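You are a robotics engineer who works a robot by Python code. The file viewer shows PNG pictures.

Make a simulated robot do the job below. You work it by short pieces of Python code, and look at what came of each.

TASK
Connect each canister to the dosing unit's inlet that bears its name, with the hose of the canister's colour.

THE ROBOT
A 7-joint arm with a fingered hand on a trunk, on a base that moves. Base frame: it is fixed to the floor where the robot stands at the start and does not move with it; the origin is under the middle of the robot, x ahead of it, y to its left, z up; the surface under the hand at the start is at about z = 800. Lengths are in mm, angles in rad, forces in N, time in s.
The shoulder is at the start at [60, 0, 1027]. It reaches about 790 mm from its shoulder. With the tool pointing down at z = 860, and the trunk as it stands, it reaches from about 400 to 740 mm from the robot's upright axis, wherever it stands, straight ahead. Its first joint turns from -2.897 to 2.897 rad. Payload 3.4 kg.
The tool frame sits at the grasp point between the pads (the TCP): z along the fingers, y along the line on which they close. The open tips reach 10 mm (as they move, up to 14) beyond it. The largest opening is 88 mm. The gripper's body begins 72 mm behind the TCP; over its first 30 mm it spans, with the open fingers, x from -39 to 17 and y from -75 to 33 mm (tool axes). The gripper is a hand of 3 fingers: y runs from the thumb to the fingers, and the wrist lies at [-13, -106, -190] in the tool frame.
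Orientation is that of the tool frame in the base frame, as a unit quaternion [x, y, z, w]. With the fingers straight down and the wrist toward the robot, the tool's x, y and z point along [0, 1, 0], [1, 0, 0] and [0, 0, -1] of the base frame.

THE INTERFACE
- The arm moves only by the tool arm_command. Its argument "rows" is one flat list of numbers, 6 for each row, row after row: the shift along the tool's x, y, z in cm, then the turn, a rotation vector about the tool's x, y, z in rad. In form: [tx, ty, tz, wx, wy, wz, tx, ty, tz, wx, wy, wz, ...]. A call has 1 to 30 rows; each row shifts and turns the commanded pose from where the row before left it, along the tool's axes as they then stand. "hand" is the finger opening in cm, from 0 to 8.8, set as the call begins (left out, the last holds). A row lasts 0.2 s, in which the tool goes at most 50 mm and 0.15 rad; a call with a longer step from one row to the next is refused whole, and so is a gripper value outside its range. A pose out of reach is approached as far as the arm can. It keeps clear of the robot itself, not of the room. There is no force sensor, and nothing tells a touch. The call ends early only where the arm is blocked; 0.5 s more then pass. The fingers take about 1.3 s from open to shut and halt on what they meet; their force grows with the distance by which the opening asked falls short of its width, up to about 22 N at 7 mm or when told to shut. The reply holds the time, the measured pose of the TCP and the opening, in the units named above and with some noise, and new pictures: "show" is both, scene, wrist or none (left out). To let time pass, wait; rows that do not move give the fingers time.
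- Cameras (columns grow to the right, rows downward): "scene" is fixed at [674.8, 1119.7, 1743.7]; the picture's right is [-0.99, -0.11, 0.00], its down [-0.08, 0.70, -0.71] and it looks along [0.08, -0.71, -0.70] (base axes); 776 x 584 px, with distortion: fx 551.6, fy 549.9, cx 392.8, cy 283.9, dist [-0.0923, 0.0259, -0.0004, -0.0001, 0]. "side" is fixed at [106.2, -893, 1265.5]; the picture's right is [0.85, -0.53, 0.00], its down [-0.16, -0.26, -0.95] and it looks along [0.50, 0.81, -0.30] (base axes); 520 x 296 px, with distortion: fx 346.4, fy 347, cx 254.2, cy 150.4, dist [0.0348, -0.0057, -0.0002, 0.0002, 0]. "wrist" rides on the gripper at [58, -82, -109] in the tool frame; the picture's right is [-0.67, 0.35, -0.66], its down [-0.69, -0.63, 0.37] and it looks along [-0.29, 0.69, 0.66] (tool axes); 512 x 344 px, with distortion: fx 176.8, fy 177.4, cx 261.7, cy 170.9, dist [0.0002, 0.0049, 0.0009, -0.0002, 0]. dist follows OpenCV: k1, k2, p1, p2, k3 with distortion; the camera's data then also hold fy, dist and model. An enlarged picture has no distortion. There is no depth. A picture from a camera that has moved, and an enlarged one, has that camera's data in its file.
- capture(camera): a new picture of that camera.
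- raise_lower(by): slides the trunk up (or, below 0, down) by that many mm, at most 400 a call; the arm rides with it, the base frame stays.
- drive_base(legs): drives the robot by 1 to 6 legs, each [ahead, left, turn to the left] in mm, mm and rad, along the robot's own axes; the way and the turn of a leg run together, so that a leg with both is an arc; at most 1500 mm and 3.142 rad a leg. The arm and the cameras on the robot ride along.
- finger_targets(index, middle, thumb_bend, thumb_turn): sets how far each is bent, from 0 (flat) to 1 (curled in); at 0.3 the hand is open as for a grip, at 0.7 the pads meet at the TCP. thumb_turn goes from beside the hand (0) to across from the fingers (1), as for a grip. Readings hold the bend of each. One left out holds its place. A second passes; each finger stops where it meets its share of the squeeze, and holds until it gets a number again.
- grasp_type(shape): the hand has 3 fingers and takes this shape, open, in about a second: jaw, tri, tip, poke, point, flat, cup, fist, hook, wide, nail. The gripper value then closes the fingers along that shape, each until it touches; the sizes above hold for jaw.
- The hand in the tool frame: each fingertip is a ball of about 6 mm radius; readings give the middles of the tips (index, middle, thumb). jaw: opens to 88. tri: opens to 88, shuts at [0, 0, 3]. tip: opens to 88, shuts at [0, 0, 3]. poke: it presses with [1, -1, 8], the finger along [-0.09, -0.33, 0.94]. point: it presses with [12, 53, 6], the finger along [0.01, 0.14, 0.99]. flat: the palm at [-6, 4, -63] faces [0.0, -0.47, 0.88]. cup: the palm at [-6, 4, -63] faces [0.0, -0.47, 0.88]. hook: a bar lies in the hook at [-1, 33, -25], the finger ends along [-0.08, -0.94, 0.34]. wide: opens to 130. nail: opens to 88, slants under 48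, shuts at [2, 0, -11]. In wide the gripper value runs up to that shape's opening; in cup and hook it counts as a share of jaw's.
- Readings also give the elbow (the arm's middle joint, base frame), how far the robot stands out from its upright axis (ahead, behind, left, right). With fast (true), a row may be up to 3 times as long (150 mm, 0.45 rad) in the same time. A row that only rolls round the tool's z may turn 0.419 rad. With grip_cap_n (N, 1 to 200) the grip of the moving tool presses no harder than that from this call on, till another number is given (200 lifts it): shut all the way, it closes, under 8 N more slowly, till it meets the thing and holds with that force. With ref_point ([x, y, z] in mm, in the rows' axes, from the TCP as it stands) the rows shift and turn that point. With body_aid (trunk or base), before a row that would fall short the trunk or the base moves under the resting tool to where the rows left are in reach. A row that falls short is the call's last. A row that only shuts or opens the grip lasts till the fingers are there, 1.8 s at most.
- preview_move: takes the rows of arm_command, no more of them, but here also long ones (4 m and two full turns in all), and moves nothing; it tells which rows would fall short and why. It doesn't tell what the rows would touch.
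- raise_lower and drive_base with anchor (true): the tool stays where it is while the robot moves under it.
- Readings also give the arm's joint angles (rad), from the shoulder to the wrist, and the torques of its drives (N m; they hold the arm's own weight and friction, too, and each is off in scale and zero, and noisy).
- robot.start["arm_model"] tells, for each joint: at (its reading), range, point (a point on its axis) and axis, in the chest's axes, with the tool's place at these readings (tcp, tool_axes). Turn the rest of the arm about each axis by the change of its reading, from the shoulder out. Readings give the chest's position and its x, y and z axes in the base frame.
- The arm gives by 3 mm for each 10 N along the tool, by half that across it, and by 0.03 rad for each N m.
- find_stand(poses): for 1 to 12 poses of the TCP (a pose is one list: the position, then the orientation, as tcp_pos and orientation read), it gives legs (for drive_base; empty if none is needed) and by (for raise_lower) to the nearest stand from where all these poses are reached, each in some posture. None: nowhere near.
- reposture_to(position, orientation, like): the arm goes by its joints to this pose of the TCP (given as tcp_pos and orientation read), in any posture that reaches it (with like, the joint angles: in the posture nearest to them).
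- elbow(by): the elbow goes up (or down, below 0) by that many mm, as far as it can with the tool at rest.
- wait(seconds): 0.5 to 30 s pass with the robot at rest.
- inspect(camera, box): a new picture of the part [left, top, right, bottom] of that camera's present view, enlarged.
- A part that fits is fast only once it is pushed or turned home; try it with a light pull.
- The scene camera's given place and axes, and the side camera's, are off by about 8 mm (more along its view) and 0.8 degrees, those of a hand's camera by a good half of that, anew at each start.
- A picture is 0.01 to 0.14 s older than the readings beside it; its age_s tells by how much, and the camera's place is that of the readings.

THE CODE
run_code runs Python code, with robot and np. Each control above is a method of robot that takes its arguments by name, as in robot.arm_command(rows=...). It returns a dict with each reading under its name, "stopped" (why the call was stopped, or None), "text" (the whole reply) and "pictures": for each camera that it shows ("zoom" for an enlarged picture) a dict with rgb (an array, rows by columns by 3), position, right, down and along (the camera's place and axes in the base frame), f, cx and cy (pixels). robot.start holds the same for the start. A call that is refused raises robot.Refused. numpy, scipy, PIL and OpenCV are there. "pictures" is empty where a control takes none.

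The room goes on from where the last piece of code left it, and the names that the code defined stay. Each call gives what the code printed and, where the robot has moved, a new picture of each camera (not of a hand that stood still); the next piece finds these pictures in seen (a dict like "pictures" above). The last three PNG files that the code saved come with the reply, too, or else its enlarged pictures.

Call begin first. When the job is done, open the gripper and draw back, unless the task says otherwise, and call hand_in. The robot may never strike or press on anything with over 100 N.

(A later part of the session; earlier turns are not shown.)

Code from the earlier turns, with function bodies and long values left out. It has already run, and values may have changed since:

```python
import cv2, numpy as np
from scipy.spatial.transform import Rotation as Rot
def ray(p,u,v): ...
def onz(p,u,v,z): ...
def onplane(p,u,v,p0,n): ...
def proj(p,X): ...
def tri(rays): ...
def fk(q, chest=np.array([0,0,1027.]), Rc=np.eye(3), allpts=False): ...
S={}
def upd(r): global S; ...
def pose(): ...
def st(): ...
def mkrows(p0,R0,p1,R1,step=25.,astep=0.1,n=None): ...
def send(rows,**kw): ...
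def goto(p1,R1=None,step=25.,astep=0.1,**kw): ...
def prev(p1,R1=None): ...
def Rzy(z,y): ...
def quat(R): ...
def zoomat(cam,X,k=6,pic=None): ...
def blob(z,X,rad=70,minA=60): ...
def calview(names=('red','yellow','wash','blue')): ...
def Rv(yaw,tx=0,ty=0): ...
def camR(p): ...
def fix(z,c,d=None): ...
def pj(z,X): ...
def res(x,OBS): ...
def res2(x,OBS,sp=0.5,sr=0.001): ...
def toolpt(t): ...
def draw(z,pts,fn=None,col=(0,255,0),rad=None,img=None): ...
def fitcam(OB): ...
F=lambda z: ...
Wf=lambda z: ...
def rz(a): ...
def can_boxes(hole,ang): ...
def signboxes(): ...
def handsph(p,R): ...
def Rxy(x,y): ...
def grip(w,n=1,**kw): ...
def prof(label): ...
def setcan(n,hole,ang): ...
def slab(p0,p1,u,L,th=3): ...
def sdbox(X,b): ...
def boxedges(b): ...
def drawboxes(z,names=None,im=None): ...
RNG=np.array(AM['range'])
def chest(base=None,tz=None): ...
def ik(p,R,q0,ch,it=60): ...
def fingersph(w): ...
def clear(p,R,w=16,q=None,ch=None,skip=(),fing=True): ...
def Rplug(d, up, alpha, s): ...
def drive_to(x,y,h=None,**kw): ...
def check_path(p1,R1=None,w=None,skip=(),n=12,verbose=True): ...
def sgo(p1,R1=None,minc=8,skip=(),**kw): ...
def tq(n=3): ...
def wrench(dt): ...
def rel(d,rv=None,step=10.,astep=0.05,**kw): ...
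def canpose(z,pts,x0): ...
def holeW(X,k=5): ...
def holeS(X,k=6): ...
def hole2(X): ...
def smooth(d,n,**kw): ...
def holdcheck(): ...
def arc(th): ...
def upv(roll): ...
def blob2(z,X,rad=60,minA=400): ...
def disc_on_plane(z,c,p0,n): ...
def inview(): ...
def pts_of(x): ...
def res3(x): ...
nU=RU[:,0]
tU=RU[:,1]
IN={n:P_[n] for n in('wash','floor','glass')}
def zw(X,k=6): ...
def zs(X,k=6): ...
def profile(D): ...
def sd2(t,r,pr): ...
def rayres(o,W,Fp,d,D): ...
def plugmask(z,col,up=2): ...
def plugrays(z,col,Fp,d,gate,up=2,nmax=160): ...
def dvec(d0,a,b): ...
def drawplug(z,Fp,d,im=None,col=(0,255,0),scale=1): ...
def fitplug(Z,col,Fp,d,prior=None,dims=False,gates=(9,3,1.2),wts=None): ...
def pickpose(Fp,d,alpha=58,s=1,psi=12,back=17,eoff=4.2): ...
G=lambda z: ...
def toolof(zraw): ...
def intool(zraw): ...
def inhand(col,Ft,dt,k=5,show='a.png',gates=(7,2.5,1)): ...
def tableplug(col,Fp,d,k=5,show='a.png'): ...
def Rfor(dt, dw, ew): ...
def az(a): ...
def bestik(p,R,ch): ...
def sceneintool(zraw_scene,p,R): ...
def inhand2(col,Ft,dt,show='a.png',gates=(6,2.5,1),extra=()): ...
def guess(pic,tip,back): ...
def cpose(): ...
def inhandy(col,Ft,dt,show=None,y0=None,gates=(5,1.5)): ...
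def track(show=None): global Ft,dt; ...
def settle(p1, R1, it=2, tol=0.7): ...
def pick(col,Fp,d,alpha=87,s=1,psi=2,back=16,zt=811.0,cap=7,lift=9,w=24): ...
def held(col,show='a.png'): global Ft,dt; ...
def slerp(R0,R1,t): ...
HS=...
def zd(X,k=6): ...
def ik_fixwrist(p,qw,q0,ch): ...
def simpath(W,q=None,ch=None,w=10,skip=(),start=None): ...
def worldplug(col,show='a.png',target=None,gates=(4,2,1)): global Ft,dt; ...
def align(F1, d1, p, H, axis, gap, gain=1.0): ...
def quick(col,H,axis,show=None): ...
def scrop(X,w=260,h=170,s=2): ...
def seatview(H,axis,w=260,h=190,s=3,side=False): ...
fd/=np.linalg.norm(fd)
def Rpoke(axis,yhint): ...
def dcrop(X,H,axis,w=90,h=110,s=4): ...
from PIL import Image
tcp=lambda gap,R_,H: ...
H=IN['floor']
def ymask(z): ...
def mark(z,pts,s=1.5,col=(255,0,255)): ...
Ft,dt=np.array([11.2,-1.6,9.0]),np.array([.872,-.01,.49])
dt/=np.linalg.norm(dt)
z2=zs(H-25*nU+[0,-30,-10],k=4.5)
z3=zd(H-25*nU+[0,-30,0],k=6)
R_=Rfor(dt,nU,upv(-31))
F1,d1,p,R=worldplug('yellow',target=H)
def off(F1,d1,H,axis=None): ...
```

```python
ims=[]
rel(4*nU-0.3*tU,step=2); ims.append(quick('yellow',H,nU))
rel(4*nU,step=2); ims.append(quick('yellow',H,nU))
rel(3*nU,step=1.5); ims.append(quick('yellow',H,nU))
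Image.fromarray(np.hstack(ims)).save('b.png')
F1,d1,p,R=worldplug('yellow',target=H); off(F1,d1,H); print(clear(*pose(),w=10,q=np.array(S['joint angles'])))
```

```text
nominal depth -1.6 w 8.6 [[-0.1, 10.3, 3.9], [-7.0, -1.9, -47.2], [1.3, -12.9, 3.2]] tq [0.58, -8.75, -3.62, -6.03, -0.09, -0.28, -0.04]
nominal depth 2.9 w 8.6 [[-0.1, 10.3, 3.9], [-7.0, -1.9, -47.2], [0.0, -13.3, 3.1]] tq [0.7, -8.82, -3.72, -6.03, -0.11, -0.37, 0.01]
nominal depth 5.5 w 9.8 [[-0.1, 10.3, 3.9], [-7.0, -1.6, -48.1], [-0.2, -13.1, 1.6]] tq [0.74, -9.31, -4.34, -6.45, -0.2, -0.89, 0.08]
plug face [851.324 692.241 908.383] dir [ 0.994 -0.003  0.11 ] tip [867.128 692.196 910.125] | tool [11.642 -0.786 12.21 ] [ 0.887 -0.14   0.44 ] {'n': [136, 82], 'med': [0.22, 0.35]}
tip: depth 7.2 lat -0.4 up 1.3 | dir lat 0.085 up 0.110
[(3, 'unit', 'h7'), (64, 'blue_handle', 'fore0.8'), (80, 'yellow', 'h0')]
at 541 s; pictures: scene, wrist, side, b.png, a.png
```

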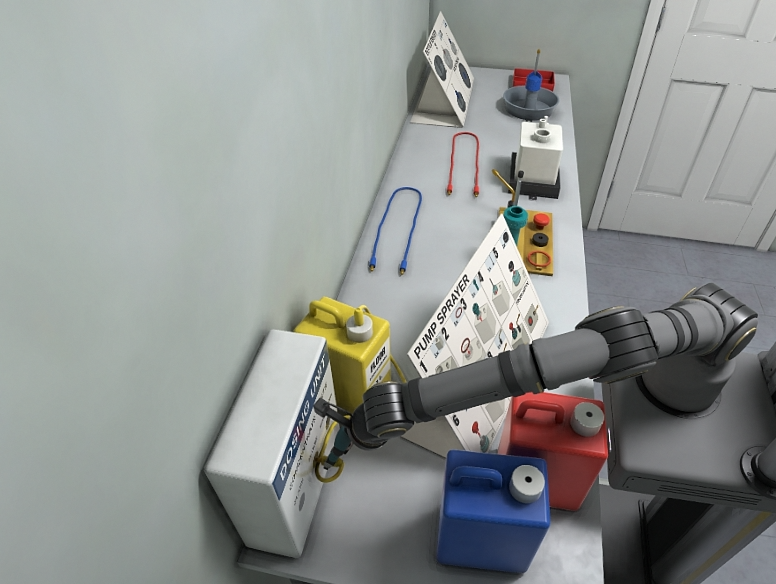

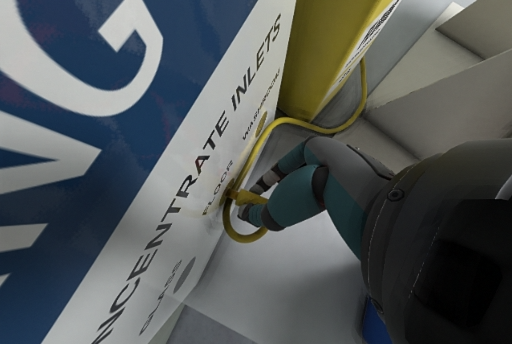

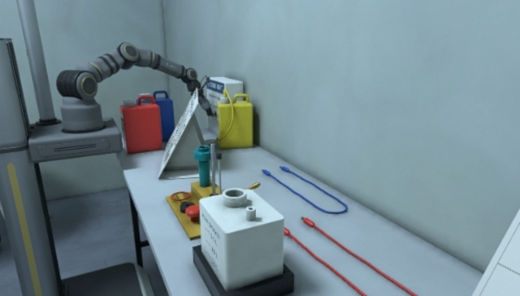

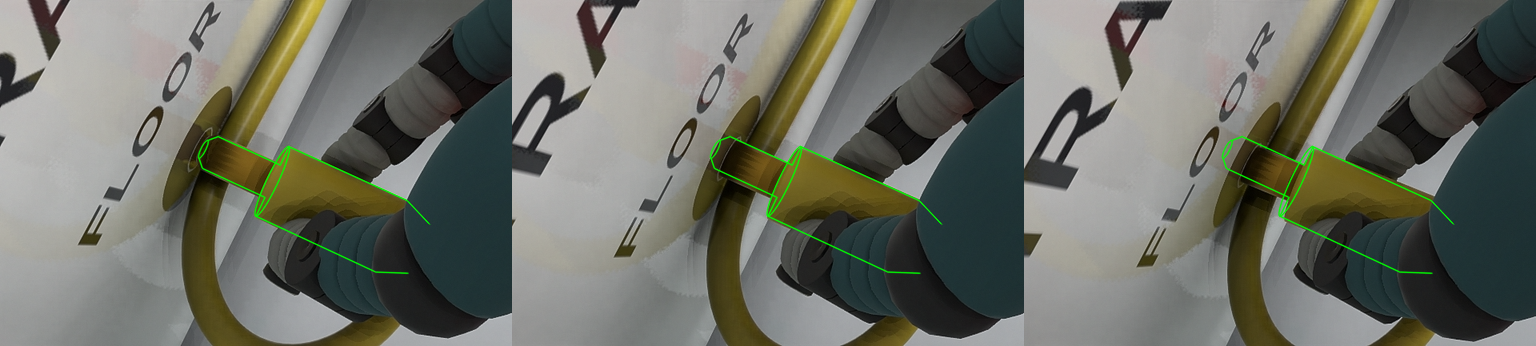

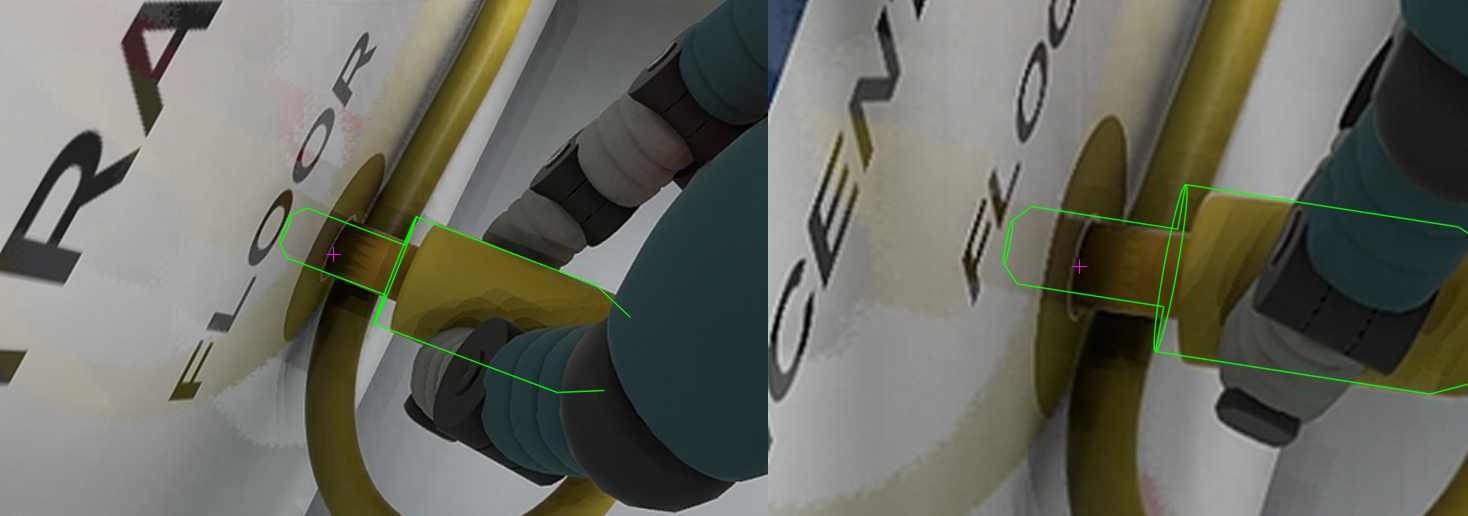

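```python
Ft,dt=np.array([10.3,-0.5,10.0]),np.array([.862,-.01,.506])
def pivot_adv(adv,deg,axis=nU,pc=np.array([0,0,3.5])):
    p,R=pose(); rv=-np.radians(deg)*R[:,1]   # tool +x toward +z... sign checked below
    Rr=Rot.from_rotvec(rv).as_matrix(); c=p+R@pc; pn=c-Rr@(R@pc)+adv*axis
    return pn-p,rv,Rr@R
d_,rv_,Rn=pivot_adv(2,1.0); p,R=pose()
cam=np.array([62,-93,-119.]); print('cam move',((p+d_+Rn@cam)-(p+R@cam))@nU)
d_,rv_,Rn=pivot_adv(2,-1.0); print('cam move',((p+d_+Rn@cam)-(p+R@cam))@nU)
```

```text
cam move 4.3947854241978765
cam move -0.3930273103029269
at 541 s; pictures: none, as the robot has not moved
```

```python
ims=[]
for i in range(3):
    d_,rv_,Rn=pivot_adv(2,-0.7); rel(d_,rv=rv_,step=2,astep=0.02); ims.append(quick('yellow',H,nU))
    if S['width']<6: break
Image.fromarray(np.hstack(ims)).save('b.png')
z2=zs(H-15*nU); Image.fromarray(mark(z2,[H-k*nU for k in (0,5,10,15)],2)[284:884,400:1200]).save('a.png')
print(clear(*pose(),w=10,q=np.array(S['joint angles'])))
```

```text
nominal depth 7.2 w 10.2 [[-0.4, 11.1, 4.5], [-7.5, -1.8, -48.8], [0.3, -12.2, 2.9]] tq [1.38, -9.5, -5.03, -7.43, -0.23, -1.39, 0.18]
nominal depth 7.5 w 10.2 [[-0.4, 11.1, 4.5], [-7.5, -1.8, -48.8], [-0.7, -11.6, 2.0]] tq [0.8, -10.31, -5.64, -7.81, -0.28, -2.08, 0.23]
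nominal depth 10.1 w 10.1 [[-0.4, 11.1, 4.5], [-7.5, -1.8, -48.8], [0.5, -12.2, 1.5]] tq [0.87, -9.9, -5.49, -6.79, -0.32, -1.52, 0.2]
[(3, 'unit', 'h7'), (60, 'blue_handle', 'fore0.8'), (81, 'blue', 'h4')]
at 542 s; pictures: scene, wrist, side, b.png, a.png
```

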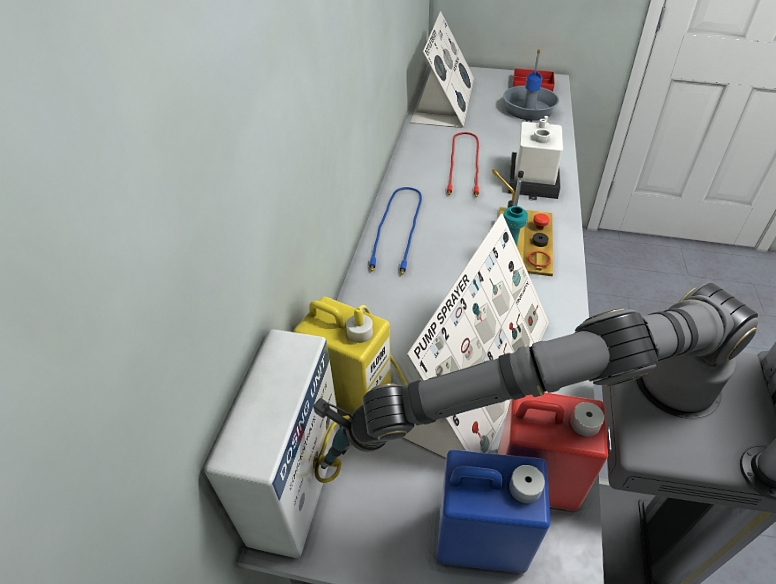

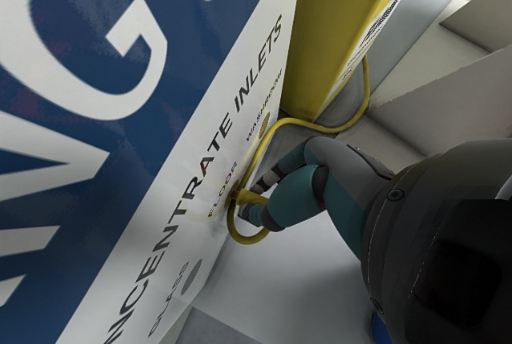

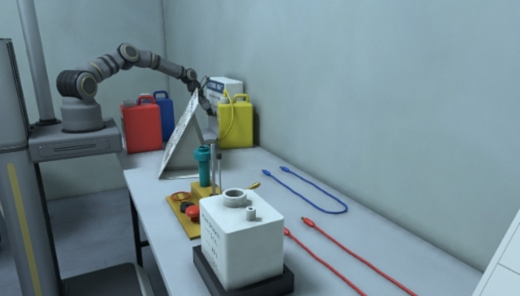

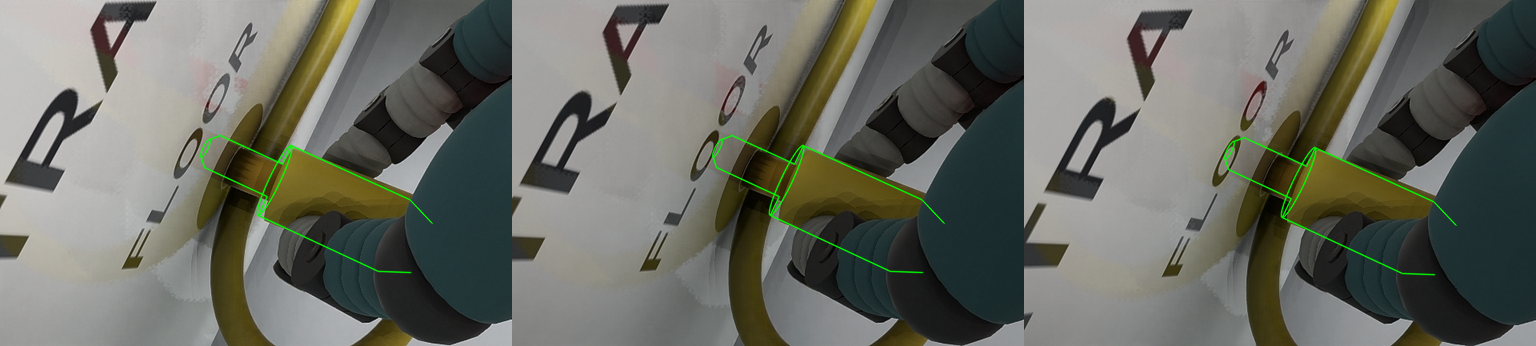

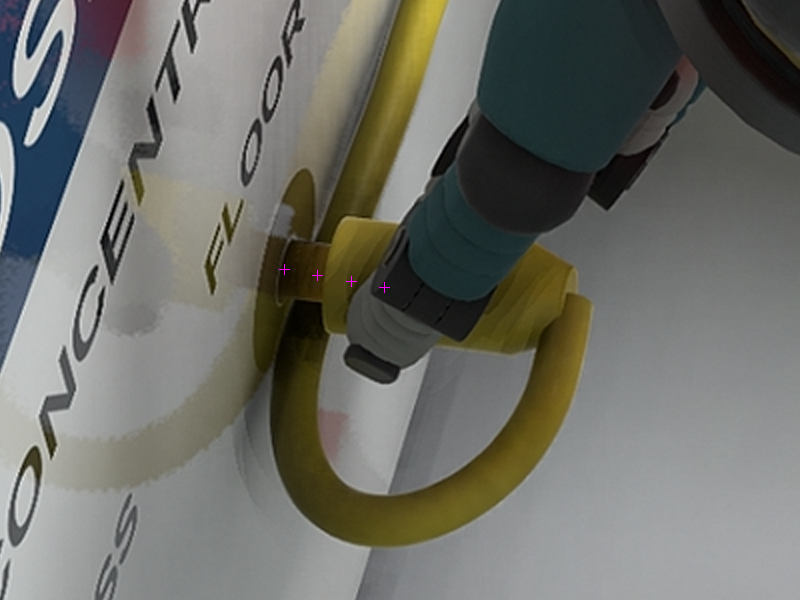

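```python
ims=[]
for i in range(2):
    d_,rv_,Rn=pivot_adv(1.5,-0.5); rel(d_,rv=rv_,step=2,astep=0.02); ims.append(quick('yellow',H,nU))
    if S['width']<6: break
Image.fromarray(np.hstack(ims)).save('b.png')
z2=zs(H-15*nU); Image.fromarray(mark(z2,[H-k*nU for k in (0,5,10,15)],2)[284:884,400:1200]).save('a.png')
z3=zd(H-10*nU,k=6); Image.fromarray(mark(z3,[H],4)[292:892,640:1440]).save('c.png')
print(clear(*pose(),w=10,q=np.array(S['joint angles'])))
```

```text
nominal depth 10.8 w 10.1 [[-0.4, 11.1, 4.5], [-7.5, -1.8, -48.8], [0.5, -12.2, 1.5]] tq [1.82, -10.07, -6.4, -7.8, -0.4, -1.7, 0.24]
nominal depth 11.4 w 10.1 [[-0.4, 11.1, 4.5], [-7.5, -1.8, -48.8], [-0.6, -12.3, 2.5]] tq [2.49, -10.82, -6.31, -7.79, -0.46, -2.21, 0.2]
[(4, 'unit', 'h7'), (57, 'blue_handle', 'fore0.8'), (80, 'blue', 'h4')]
at 543 s; pictures: scene, wrist, side, b.png, a.png, c.png
```

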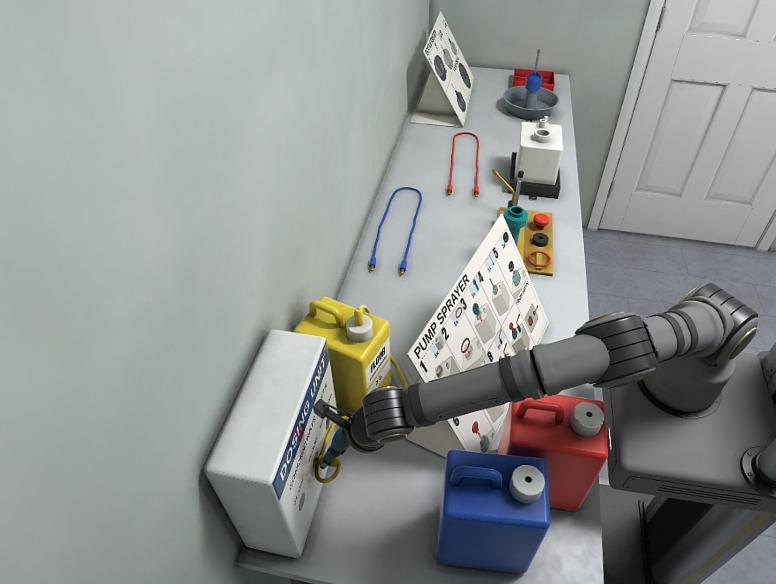

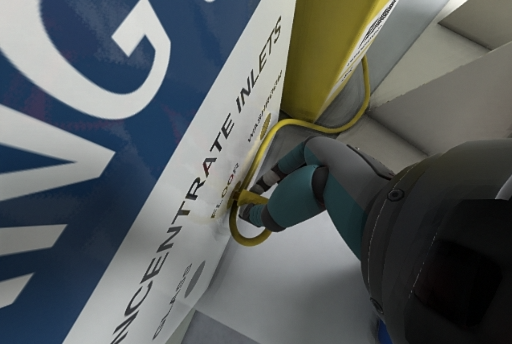

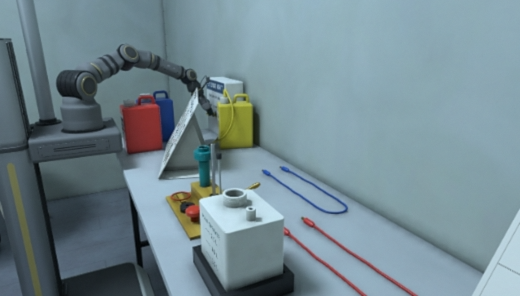

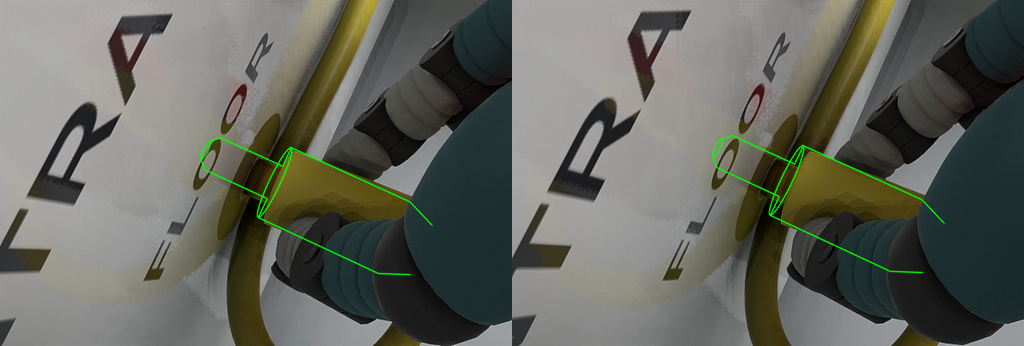

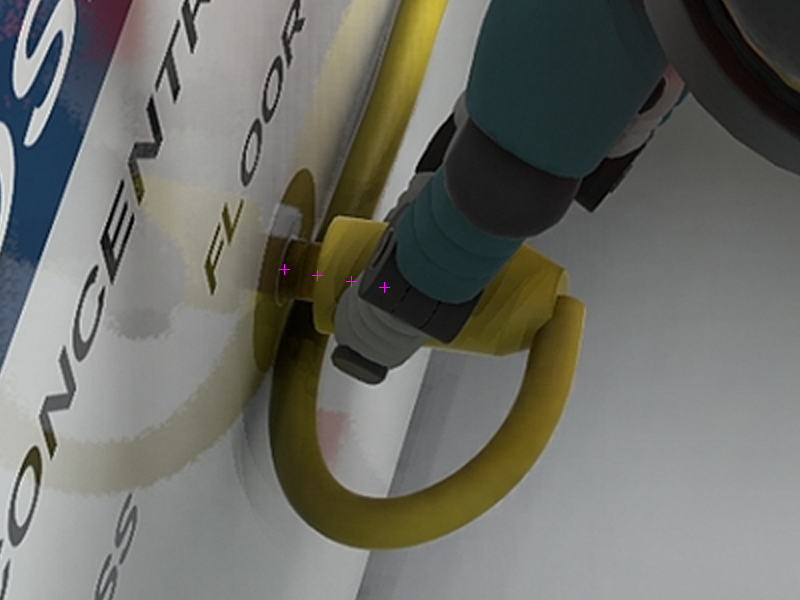

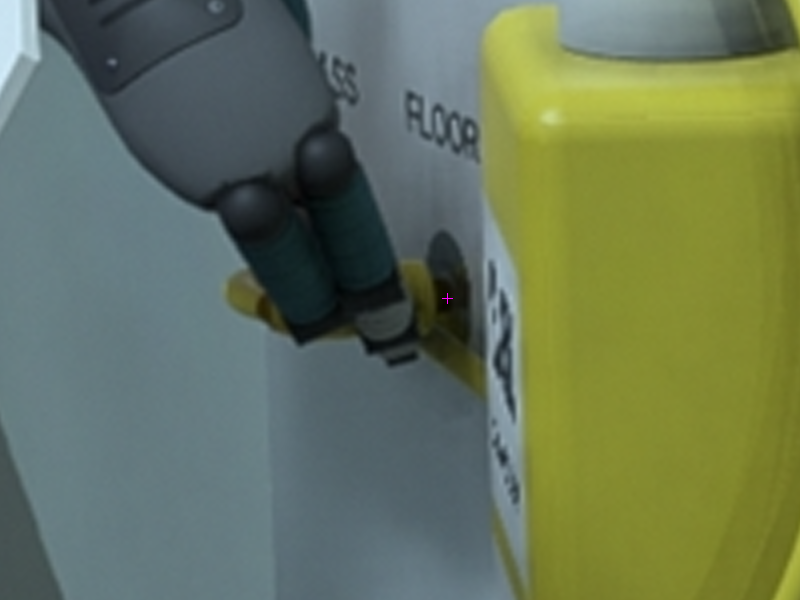

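```python
rel(-1.5*nU,step=2); grip(22,n=3); print(S['fingertips'])
p,R=pose(); rel(-30*R[:,2]-3*nU,step=8)
z2=zs(H-15*nU); Image.fromarray(mark(z2,[H-k*nU for k in (0,5,10,15)],2)[284:884,400:1200]).save('a.png')
z1=zw(H-15*nU,k=4); Image.fromarray(mark(z1,[H-k*nU for k in (0,5,10,15)],2)).save('b.png')
z3=zd(H-10*nU,k=6); Image.fromarray(mark(z3,[H],4)[292:892,640:1440]).save('c.png'); st()
```

```text
[[0.2, 16.3, 3.0], [-6.4, -3.0, -40.0], [0.5, -16.6, 2.3]]
t 547.0 p [823.2 681.1 934.4] x [ 0.817 -0.362  0.449] y [-0.087 -0.846 -0.526] z [ 0.57   0.391 -0.723] w 23.5 
  q [-0.829, 0.995, -0.609, 1.182, 0.202, 0.756, 2.323] base [177.0, 509.9, -0.092] trunk [-584.0, 6.0] elbow [424.6, 652.4, 1233.3]
at 547 s; pictures: scene, wrist, side, a.png, b.png, c.png
```

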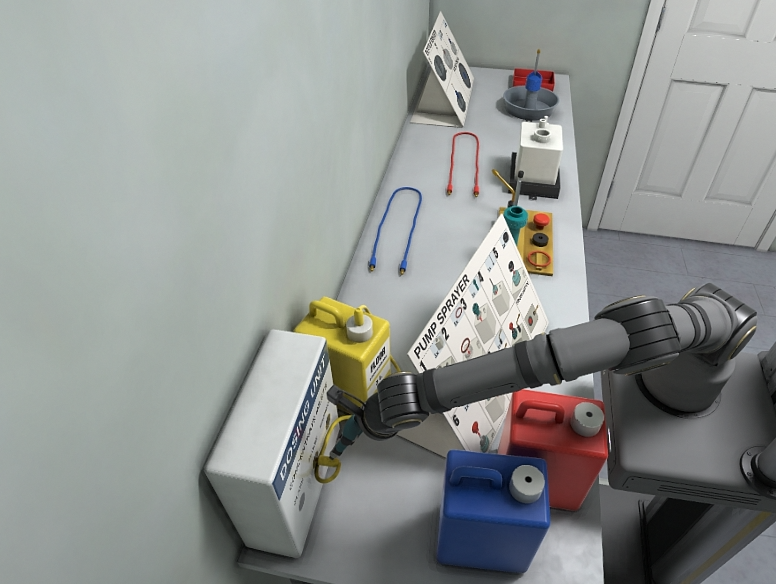

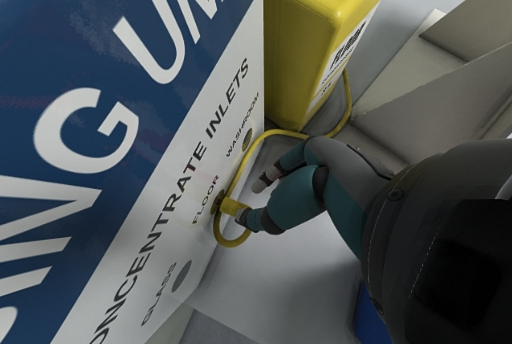

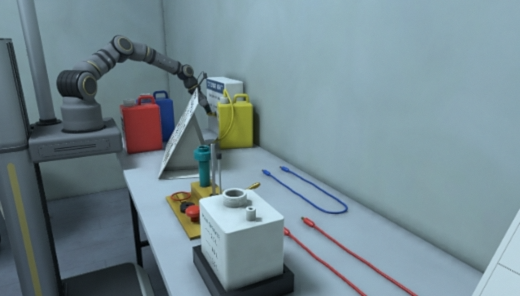

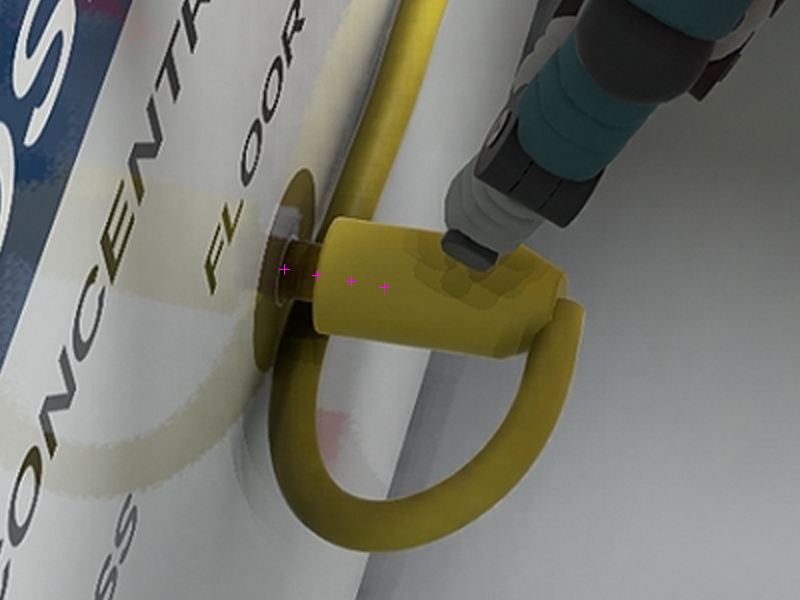

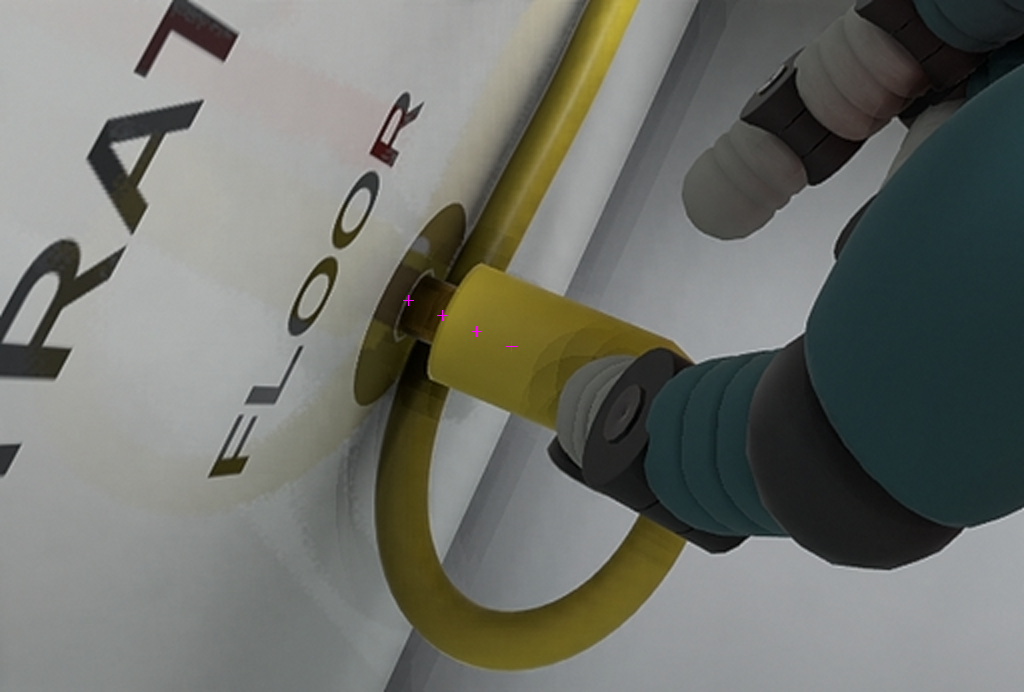

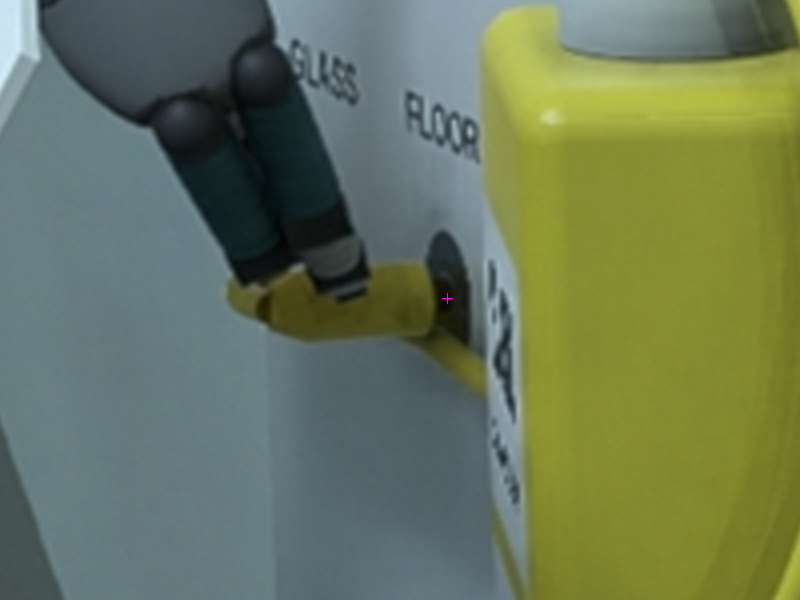

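```python
print(fd)
FT=np.array([1,0.5,3.5])
for nm in ('floor','glass','wash'):
  for roll in (-45,-30,-15,0,15):
    Rk=Rpoke(nU,-upv(roll)); pk=IN[nm]-(38.5+6)*nU-Rk@FT
    q,e=ik(pk,Rk,np.array(S['joint angles']),chest()); q2,e2=ik(pk-25*nU,Rk,q,chest())
    print(nm,roll,np.round(q,2),round(e,3),clear(pk,Rk,w=0,q=q,fing=False)[:2],clear(pk-25*nU,Rk,w=0,q=q2,fing=False)[:2])
```

```text
[-0.09 -0.33  0.94]
floor -45 [-0.1   0.84  0.3   1.64  2.02  0.21  1.73] 0.0 [(-6, 'signback', 'h7'), (-3, 'sign', 'h9')] [(-25, 'signback', 'h7'), (-14, 'sign', 'h9')]
floor -30 [-0.45  0.8  -0.04  1.58  1.14  0.13  2.72] 0.0 [(-7, 'sign', 'h9'), (8, 'signback', 'h7')] [(-13, 'sign', 'h7'), (-10, 'signback', 'h7')]
floor -15 [-1.17  1.16 -1.01  1.47  1.39  0.55  2.98] 0.018 [(19, 'blue_handle', 'h5'), (20, 'sign', 'h7')] [(6, 'blue', 'h3'), (10, 'blue_handle', 'h4')]
floor 0 [-1.31  1.65 -1.54  1.33  1.56  0.94  2.98] 0.252 [(-6, 'blue_handle', 'fore0.9'), (11, 'blue_cap', 'fore0.6')] [(-11, 'blue_handle', 'h5'), (4, 'blue', 'h4')]
floor 15 [-1.26  1.9  -1.86  1.15  1.57  1.16  2.98] 0.405 [(-30, 'blue_handle', 'fore0.6'), (-20, 'blue_cap', 'fore0.5')] [(-22, 'blue_handle', 'fore0.8'), (-21, 'blue_cap', 'fore0.5')]
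glass -45 [ 0.03  1.08  0.76  1.47  1.15 -0.18  2.36] 0.001 [(7, 'blue', 'h5'), (14, 'blue_handle', 'h5')] [(-9, 'blue', 'h4'), (3, 'blue_handle', 'h4')]
glass -30 [-0.98  1.03 -0.63  1.36  1.37  0.37  2.98] 0.006 [(-1, 'blue_handle', 'h5'), (21, 'blue', 'h4')] [(-15, 'blue_handle', 'h5'), (3, 'blue', 'h4')]
glass -15 [-1.28  1.51 -1.37  1.2   1.57  0.81  2.98] 0.356 [(1, 'blue_handle', 'fore0.9'), (24, 'blue_cap', 'fore0.6')] [(-3, 'blue_handle', 'h5'), (8, 'blue', 'h4')]
glass 0 [-1.24  1.76 -1.73  0.99  1.57  1.06  2.98] 0.571 [(-1, 'blue_handle', 'fore0.6'), (2, 'blue_cap', 'fore0.5')] [(2, 'blue_cap', 'fore0.5'), (9, 'blue', 'h4')]
glass 15 [-1.1   1.86 -2.04  0.69  1.54  1.26  2.98] 0.728 [(-13, 'blue_cap', 'fore0.4'), (-5, 'red_cap', 'upper')] [(-15, 'blue_cap', 'fore0.5'), (2, 'red', 'upper')]
wash -45 [0.09 0.79 0.31 1.74 1.8  0.32 1.82] 0.001 [(-38, 'sign', 'h4'), (-21, 'signback', 'h3')] [(-40, 'sign', 'h3'), (-36, 'signback', 'h3')]
wash -30 [-0.09  0.74  0.21  1.71  1.32  0.1   2.29] 0.001 [(-23, 'sign', 'h4'), (-7, 'signback', 'h3')] [(-18, 'sign', 'h3'), (-14, 'signback', 'h3')]
wash -15 [-0.68  0.79 -0.41  1.65  0.9   0.21  2.94] 0.0 [(-8, 'sign', 'h9'), (15, 'signback', 'h3')] [(-23, 'sign', 'h7'), (5, 'signback', 'h8')]
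wash 0 [-1.19  1.22 -1.11  1.55  1.24  0.56  2.98] 0.003 [(-18, 'sign', 'h7'), (28, 'signback', 'h8')] [(-14, 'sign', 'h7'), (16, 'blue', 'h4')]
wash 15 [-1.31  1.8  -1.64  1.43  1.53  0.98  2.98] 0.133 [(-9, 'blue_cap', 'fore0.5'), (-8, 'blue_handle', 'fore0.6')] [(-11, 'blue_cap', 'fore0.6'), (-9, 'blue_handle', 'fore0.8')]
at 547 s; pictures: none, as the robot has not moved
```

```python
import time
def pokeR(th,ph,roll):
    a=rz(ph)@nU*np.cos(np.radians(th))-np.array([0,0,1.])*np.sin(np.radians(th))
    u=np.array([0,0,1.])-a*a[2]; u/=np.linalg.norm(u); l=np.cross(u,a)
    return Rpoke(a,u*np.cos(np.radians(roll))+l*np.sin(np.radians(roll)))
qn=np.array(S['joint angles']); t0=time.time(); RES={}
for nm in ('floor','glass','wash'):
    res=[]
    for th in (0,10,20,30,40):
      for ph in (-20,-10,0,10,20):
        for roll in range(-180,180,15):
            Rk=pokeR(th,ph,roll); pk=IN[nm]-(38.5+6)*nU-Rk@FT
            c=min(clear(pk+k*nU,Rk,w=0,fing=False)[0][0] for k in (-15,8))
            if c<15: continue
            q,e=ik(pk+8*nU,Rk,qn,chest(),it=40)
            if e>0.002: continue
            c2=clear(pk,Rk,w=0,q=q,fing=False)[0]
            if c2[0]<15: continue
            ang=np.degrees(np.arccos((Rk@fd)@nU/np.linalg.norm(fd)))
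            res.append((round(ang),min(c,c2[0]),th,ph,roll,np.round(q,2),c2))
    res.sort(key=lambda r:(r[0],-r[1])); RES[nm]=res
    print(nm,len(res),time.time()-t0)
    seen_=set()
    for r_ in res:
        if (r_[2],r_[3]) in seen_ or r_[0]>36: continue
        seen_.add((r_[2],r_[3])); print(r_)
```

```text
floor 3 7.482665300369263
(22, 30, 10, 20, -180, array([-0.89,  1.03, -0.68,  1.27,  0.69,  0.65,  2.98]), (45, 'blue', 'h3'))
(28, 16, 20, 20, 150, array([-0.51,  1.05, -0.39,  1.04,  0.87,  0.98,  2.98]), (18, 'yellow', 'h7'))
glass 5 18.36710524559021
(14, 32, 10, 10, 135, array([-0.5 ,  0.99, -0.15,  1.23,  1.17,  0.57,  2.89]), (41, 'sign', 'h9'))
(20, 24, 0, 20, 150, array([-0.51,  0.95, -0.09,  1.3 ,  1.05,  0.41,  2.62]), (37, 'blue', 'h4'))
(22, 44, 10, 20, 150, array([-0.61,  1.04, -0.31,  1.09,  0.91,  0.71,  2.96]), (52, 'unit', 'h7'))
wash 6 21.682733058929443
(28, 22, 20, 20, -165, array([-0.86,  1.05, -0.73,  1.26,  0.42,  0.77,  2.97]), (27, 'signback', 'h0'))
(36, 23, 30, 20, -150, array([-0.89,  1.2 , -0.82,  1.06,  0.27,  0.99,  2.97]), (29, 'signback', 'h0'))
at 547 s; pictures: none, as the robot has not moved
```

```python
print(RNG)
cand={}
for nm in ('floor','glass','wash'):
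    res=[]
    for th in (0,10,20,30,40):
      for ph in (-20,-10,0,10,20):
        for roll in range(-180,180,15):
            Rk=pokeR(th,ph,roll); pk=IN[nm]-(38.5+6)*nU-Rk@FT
            c=min(clear(pk+k*nU,Rk,w=0,fing=False)[0][0] for k in (-12,8))
            ang=np.degrees(np.arccos((Rk@fd)@nU/np.linalg.norm(fd)))
            if c>=15: res.append((round(ang),c,th,ph,roll))
    cand[nm]=sorted(res); print(nm,len(res)); 
    d={}
    for a,c,th,ph,roll in cand[nm]:
        if a<=32: d.setdefault((a,th,ph),[]).append((roll,c))
    for k,v in d.items(): print(k,v)
```

```text
[[-2.862  2.862]
 [-1.466  2.059]
 [-2.566  2.566]
 [ 0.035  2.566]
 [-2.862  2.862]
 [-2.007  2.007]
 [-3.002  3.002]]
floor 134
(0, 0, 0) [(-120, 16), (-90, 18), (-105, 20)]
(10, 10, 0) [(-90, 15), (-135, 20), (-105, 22), (-120, 23), (165, 23), (-165, 26), (-150, 26), (-180, 31)]
(10, 0, -10) [(-165, 20), (-150, 22), (-135, 36), (-90, 38), (-120, 44), (-105, 45)]
(14, 10, -10) [(-75, 20), (165, 32), (-180, 37), (-90, 41), (-150, 43), (-165, 46), (-105, 46), (-135, 47), (-120, 49)]
(14, 10, 10) [(165, 21), (-180, 31)]
(20, 20, 0) [(-90, 16), (-105, 26), (165, 32), (-120, 33), (-135, 39), (-180, 46), (-165, 48), (-150, 50)]
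(20, 0, -20) [(-180, 19), (-165, 36), (-90, 42), (-105, 46), (-120, 48), (-150, 49), (-135, 50)]
(22, 10, -20) [(150, 18), (-75, 29), (165, 36), (-135, 44), (-120, 44), (-105, 44), (-150, 46), (-90, 46), (-180, 48), (-165, 49)]
(22, 20, 10) [(150, 18), (-135, 19), (165, 36), (-150, 37), (-180, 43), (-165, 46)]
(22, 10, 20) [(165, 23), (-180, 33)]
(22, 20, -10) [(-75, 30), (165, 34), (-90, 41), (-135, 43), (-165, 44), (-150, 44), (-120, 44), (-180, 45), (-105, 49)]
(28, 20, -20) [(-60, 15), (150, 16), (-120, 27), (-105, 27), (-135, 31), (-90, 34), (-150, 37), (-165, 39), (-180, 42), (165, 42), (-75, 46)]
(28, 20, 20) [(150, 16), (-150, 17), (165, 28), (-180, 33), (-165, 40)]
(30, 30, 0) [(-90, 19), (-165, 21), (-150, 22), (-180, 25), (-135, 27), (150, 28), (-105, 34), (165, 34), (-120, 36)]
(31, 30, -10) [(150, 16), (-150, 17), (-135, 17), (-120, 21), (-165, 23), (-105, 29), (-75, 30), (-180, 33), (165, 35), (-90, 43)]
(31, 30, 10) [(-180, 16), (-165, 18), (165, 19), (-120, 21), (-150, 25), (150, 27), (-135, 37)]
glass 244
(0, 0, 0) [(-180, 18), (-75, 23), (-165, 29), (-150, 45), (-90, 47), (-135, 55), (-105, 55), (-120, 56)]
(10, 0, -10) [(165, 16), (-75, 26), (-180, 31), (-165, 51), (-90, 51), (-105, 58), (-120, 59), (-135, 60), (-150, 62)]
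(10, 10, 0) [(120, 17), (150, 27), (135, 30), (165, 36), (-75, 41), (-180, 44), (-165, 48), (-90, 52), (-150, 55), (-105, 55), (-120, 57), (-135, 58)]
(10, 0, 10) [(-150, 21), (-135, 33), (-90, 38), (-120, 39), (-105, 41)]
(14, 10, -10) [(-60, 20), (150, 22), (165, 43), (-75, 44), (-180, 53), (-150, 53), (-135, 53), (-165, 54), (-120, 54), (-105, 56), (-90, 59)]
(14, 10, 10) [(-75, 26), (135, 34), (-165, 36), (-90, 36), (-150, 37), (165, 37), (-180, 40), (150, 40), (-135, 41), (-105, 41), (-120, 43)]
(20, 0, 20) [(-120, 15), (-90, 15), (135, 16), (-105, 17), (150, 26)]
(20, 20, 0) [(120, 23), (-60, 28), (135, 43), (-180, 46), (-75, 46), (165, 46), (-165, 48), (150, 48), (-150, 50), (-135, 53), (-90, 53), (-105, 57), (-120, 58)]
(20, 0, -20) [(165, 27), (-75, 32), (-180, 44), (-105, 48), (-90, 48), (-120, 49), (-135, 50), (-150, 54), (-165, 58)]
(22, 20, 10) [(120, 15), (-75, 24), (-90, 36), (-180, 43), (165, 43), (135, 44), (150, 44), (-105, 45), (-165, 46), (-120, 50), (-135, 51), (-150, 52)]
(22, 10, 20) [(-150, 16), (-105, 18), (-135, 20), (-120, 20), (-165, 27), (135, 29), (-180, 32), (165, 41), (150, 44)]
(22, 10, -20) [(150, 22), (-60, 27), (-135, 44), (-120, 44), (-150, 46), (-105, 46), (-90, 48), (-165, 49), (-75, 49), (165, 51), (-180, 53)]
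(22, 20, -10) [(120, 28), (-60, 41), (135, 41), (-135, 43), (-165, 44), (-150, 44), (-180, 45), (165, 47), (-120, 49), (150, 51), (-105, 53), (-90, 58), (-75, 58)]
(28, 20, 20) [(-105, 22), (150, 27), (-120, 28), (165, 28), (135, 30), (-180, 33), (-135, 33), (-150, 39), (-165, 43)]
(28, 20, -20) [(-45, 23), (135, 27), (-135, 33), (-150, 37), (-120, 38), (-165, 39), (-180, 42), (-105, 42), (-60, 46), (-90, 47), (165, 47), (150, 48), (-75, 53)]
(30, 30, 0) [(-165, 21), (-150, 22), (-180, 25), (-135, 27), (-60, 29), (120, 29), (165, 34), (150, 36), (135, 40), (-120, 45), (-75, 46), (-90, 56), (-105, 58)]
(31, 30, 10) [(-180, 16), (-165, 18), (165, 19), (-75, 23), (-150, 25), (150, 27), (120, 28), (135, 33), (-135, 37), (-90, 38), (-105, 50), (-120, 56)]
(31, 30, -10) [(-150, 17), (-135, 17), (105, 21), (-165, 23), (120, 31), (-45, 32), (-180, 33), (-120, 34), (165, 35), (150, 39), (135, 45), (-105, 48), (-60, 52), (-90, 55), (-75, 60)]
wash 64
(10, 10, 0) [(-165, 17)]
(14, 10, -10) [(-135, 20), (-150, 25), (-165, 27)]
(20, 20, 0) [(-135, 20), (-165, 30), (-150, 37)]
(20, 0, -20) [(-150, 25), (-135, 29), (-90, 30), (-120, 41), (-105, 46)]
(22, 10, -20) [(-75, 16), (-165, 39), (-90, 43), (-135, 44), (-120, 44), (-105, 44), (-150, 46)]
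(22, 20, 10) [(-180, 17), (-150, 23), (-165, 28)]
(22, 20, -10) [(-105, 19), (-120, 29), (-165, 34), (-135, 43), (-150, 44)]
(28, 20, 20) [(-180, 18), (-150, 20), (-165, 23)]
(28, 20, -20) [(-75, 24), (-120, 27), (-105, 27), (-135, 31), (-90, 31), (-150, 37), (-165, 39)]
(30, 30, 0) [(-165, 21), (-150, 22), (-120, 23), (-180, 25), (-135, 27)]
(31, 30, 10) [(-180, 16), (-165, 18), (-135, 24), (-150, 25)]
(31, 30, -10) [(-150, 17), (-135, 17), (165, 19), (-120, 21), (-165, 23), (-180, 28), (-105, 29)]
at 547 s; pictures: none, as the robot has not moved
```

```python
seeds=[qn,[-.5,1,-.3,1.2,-1.5,.8,-1.5],[-.5,1,-.3,1.2,0,-.6,2.3],[-.5,1,-.3,1.2,-1.2,-.6,-2],[-.5,1,-.3,1.2,1.2,-.6,1.5],[-.9,1,-.9,1.2,0,.5,-2.9],[-.5,1,-.3,1.2,2.5,.6,0.5]]
def allik(p,R,ch,seeds=seeds,tol=0.002):
    out=[]
    for s_ in seeds:
        q,e=ik(p,R,np.array(s_,float),ch,it=40)
        if e<tol: out.append((clear(p,R,w=0,q=q,ch=ch,fing=False)[0],np.round(q,2)))
    return sorted(out,key=lambda o:-o[0][0])
for nm,cs in (('floor',[(10,-10,-120),(10,-10,-105),(10,-10,-165),(20,0,-165),(20,-10,-105),(20,-10,-135),(10,-20,-120),(20,0,-135)]),('glass',[(0,0,-120),(10,0,-120),(10,0,180),(20,0,-105)]),('wash',[(10,-20,-120),(20,-10,-135),(20,0,-150)])):
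    for c_ in cs:
        Rk=pokeR(*c_); pk=IN[nm]-(38.5+6)*nU-Rk@FT
        o=allik(pk,Rk,chest()); print(nm,c_,'wrist',np.round(pk+Rk@[-13,-106,-190]))
        for x in o[:3]: print('     ',x)
```

```text
floor (10, -10, -120) wrist [727. 884. 987.]
floor (10, -10, -105) wrist [722. 895. 945.]
floor (10, -10, -165) wrist [ 722.  799. 1081.]
      ((23, 'blue_handle', 'fore0.8'), array([-0.56,  1.27,  0.19,  0.67, -0.75,  1.22, -2.11]))
      ((23, 'blue_handle', 'fore0.8'), array([-0.63,  1.26,  0.01,  0.67,  2.57, -1.19,  0.99]))
      ((23, 'blue_handle', 'fore0.8'), array([-0.56,  1.27,  0.21,  0.67, -0.77,  1.22, -2.1 ]))
floor (20, 0, -165) wrist [ 737.  778. 1099.]
      ((41, 'blue_handle', 'fore0.8'), array([-0.5 ,  1.27,  0.27,  0.62, -0.68,  1.27, -2.41]))
      ((41, 'blue_handle', 'fore0.8'), array([-0.57,  1.25,  0.05,  0.62,  2.68, -1.24,  0.68]))
      ((41, 'blue_handle', 'fore0.8'), array([-0.5 ,  1.27,  0.26,  0.62,  2.48, -1.27,  0.72]))
floor (20, -10, -105) wrist [731. 892. 969.]
floor (20, -10, -135) wrist [ 750.  858. 1046.]
floor (10, -20, -120) wrist [761. 897. 987.]
floor (20, 0, -135) wrist [ 723.  844. 1046.]
glass (0, 0, -120) wrist [691. 942. 963.]
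glass (10, 0, -120) wrist [703. 941. 987.]
glass (10, 0, 180) wrist [ 711.  814. 1095.]
      ((35, 'blue_handle', 'fore0.8'), array([-0.69,  1.23, -0.07,  0.69,  2.84, -0.97,  0.89]))
      ((34, 'blue_handle', 'fore0.8'), array([-0.56,  1.24,  0.3 ,  0.69, -0.7 ,  1.02, -2.14]))
      ((34, 'blue_handle', 'fore0.8'), array([-0.61,  1.23,  0.14,  0.69,  2.61, -0.99,  0.96]))
glass (20, 0, -105) wrist [705. 949. 969.]
wash (10, -20, -120) wrist [755. 822. 987.]
wash (20, -10, -135) wrist [ 744.  784. 1046.]
wash (20, 0, -150) wrist [ 725.  740. 1076.]
      ((37, 'blue_handle', 'fore0.8'), array([-0.45,  1.12,  0.16,  0.96, -0.81,  1.2 , -2.44]))
      ((37, 'blue_handle', 'fore0.8'), array([-0.47,  1.11,  0.13,  0.96,  2.36, -1.19,  0.7 ]))
      ((35, 'blue_handle', 'fore0.8'), array([-0.59,  1.11, -0.11,  0.96,  2.59, -1.13,  0.62]))
at 547 s; pictures: none, as the robot has not moved
```

```python
PC=np.array([0,0,3.3])
for nm in ('floor','glass','wash'):
  for al in (55,48,42):
    for roll in (-55,-45,-35,-25,-15):
        R_=Rplug(nU,upv(roll),al,1); pk=IN[nm]-(38.5+6)*nU-R_@PC
        q,e=ik(pk+8*nU,R_,qn,chest()); q2,e2=ik(pk-8*nU,R_,q,chest())
        c=min(clear(pk+8*nU,R_,w=0,q=q)[0],clear(pk-8*nU,R_,w=0,q=q2)[0])
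        if c[0]>12 and max(e,e2)<0.002: print(nm,al,roll,np.round(q2,2),c)
```

```text
floor 55 -55 [-0.57  0.82 -0.24  1.52  0.48  0.33  2.06] (25, 'sign', 'h5')
floor 55 -45 [-0.78  0.88 -0.46  1.44  0.34  0.45  2.25] (26, 'unit', 'f0')
floor 55 -35 [-0.91  0.97 -0.61  1.35  0.22  0.58  2.39] (26, 'unit', 'f0')
floor 55 -25 [-0.98  1.07 -0.7   1.23  0.13  0.73  2.47] (26, 'blue_handle', 'h5')
floor 55 -15 [-1.02  1.18 -0.77  1.1   0.05  0.89  2.52] (18, 'blue_handle', 'fore0.9')
floor 48 -55 [-0.68  0.82 -0.33  1.58  0.44  0.22  2.23] (27, 'unit', 'f0')
floor 48 -45 [-0.89  0.9  -0.56  1.5   0.31  0.35  2.42] (23, 'blue', 'h4')
glass 55 -55 [-0.77  0.95 -0.36  1.31  0.44  0.43  2.29] (23, 'blue_handle', 'h5')
glass 55 -45 [-0.89  1.03 -0.52  1.19  0.32  0.59  2.45] (26, 'blue_handle', 'h5')
glass 55 -35 [-0.95  1.13 -0.62  1.04  0.22  0.77  2.54] (26, 'unit', 'f0')
glass 55 -25 [-0.97  1.25 -0.69  0.84  0.14  0.97  2.59] (26, 'unit', 'f0')
glass 48 -35 [-1.05  1.15 -0.71  1.11  0.19  0.69  2.7 ] (18, 'blue_handle', 'fore0.9')
glass 48 -25 [-1.06  1.26 -0.77  0.93  0.11  0.88  2.74] (24, 'blue_handle', 'fore0.8')
glass 42 -35 [-1.13  1.2  -0.79  1.14  0.18  0.65  2.84] (13, 'blue_handle', 'fore0.9')
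glass 42 -25 [-1.13  1.3  -0.84  0.98  0.1   0.83  2.86] (15, 'blue', 'h4')
wash 55 -25 [-0.92  0.95 -0.7   1.47  0.13  0.56  2.34] (18, 'sign', 'h3')
wash 55 -15 [-1.    1.05 -0.79  1.38  0.03  0.68  2.43] (26, 'signback', 'h0')
wash 48 -25 [-1.02  0.99 -0.79  1.54  0.11  0.45  2.49] (13, 'signback', 'h1')
at 547 s; pictures: none, as the robot has not moved
```

```python
Rk=Rplug(nU,upv(-45),52,1); pk=H-(38.5+6+8)*nU-Rk@PC
sgo(pk-25*Rk[:,2]+[0,0,5],Rk,step=8)
grip(0,grip_cap_n=15); grip(0,n=3); print(S['fingertips'])
sgo(pk,Rk,step=6); settle(pk,Rk)
def pview(H,name=('a.png','b.png','c.png'),marks=(0,5,10,15,33,38.5)):
    z2=zs(H-25*nU); a=mark(z2,[H-k*nU for k in marks],2)[334:834,450:1150]
    z3=zd(H-25*nU,k=6); c=mark(z3,[H-k*nU for k in marks],4)[342:842,690:1390]
    Image.fromarray(np.hstack([a,c])).save('a.png')
pview(H); print(S['joint torques'],S['fingertips'])
```

```text
path clearance (26, 'unit', 'f0', np.float64(0.08)) ik 0.0007 [-0.85  0.78 -0.52  1.59  0.32  0.39  2.3 ]
[[1.3, 2.1, 2.6], [-6.6, -2.8, -49.0], [-3.9, -2.3, 1.8]]
path clearance (32, 'blue', 'h3', np.float64(0.08)) ik 0.0001 [-0.83  0.89 -0.5   1.47  0.33  0.4   2.32]
[-0.57, -8.42, -3.35, -5.23, 0.03, -0.49, 0.03] [[1.3, 2.1, 2.6], [-6.9, -2.5, -48.4], [-3.9, -2.3, 1.8]]
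at 554 s; pictures: scene, wrist, side, a.png
```

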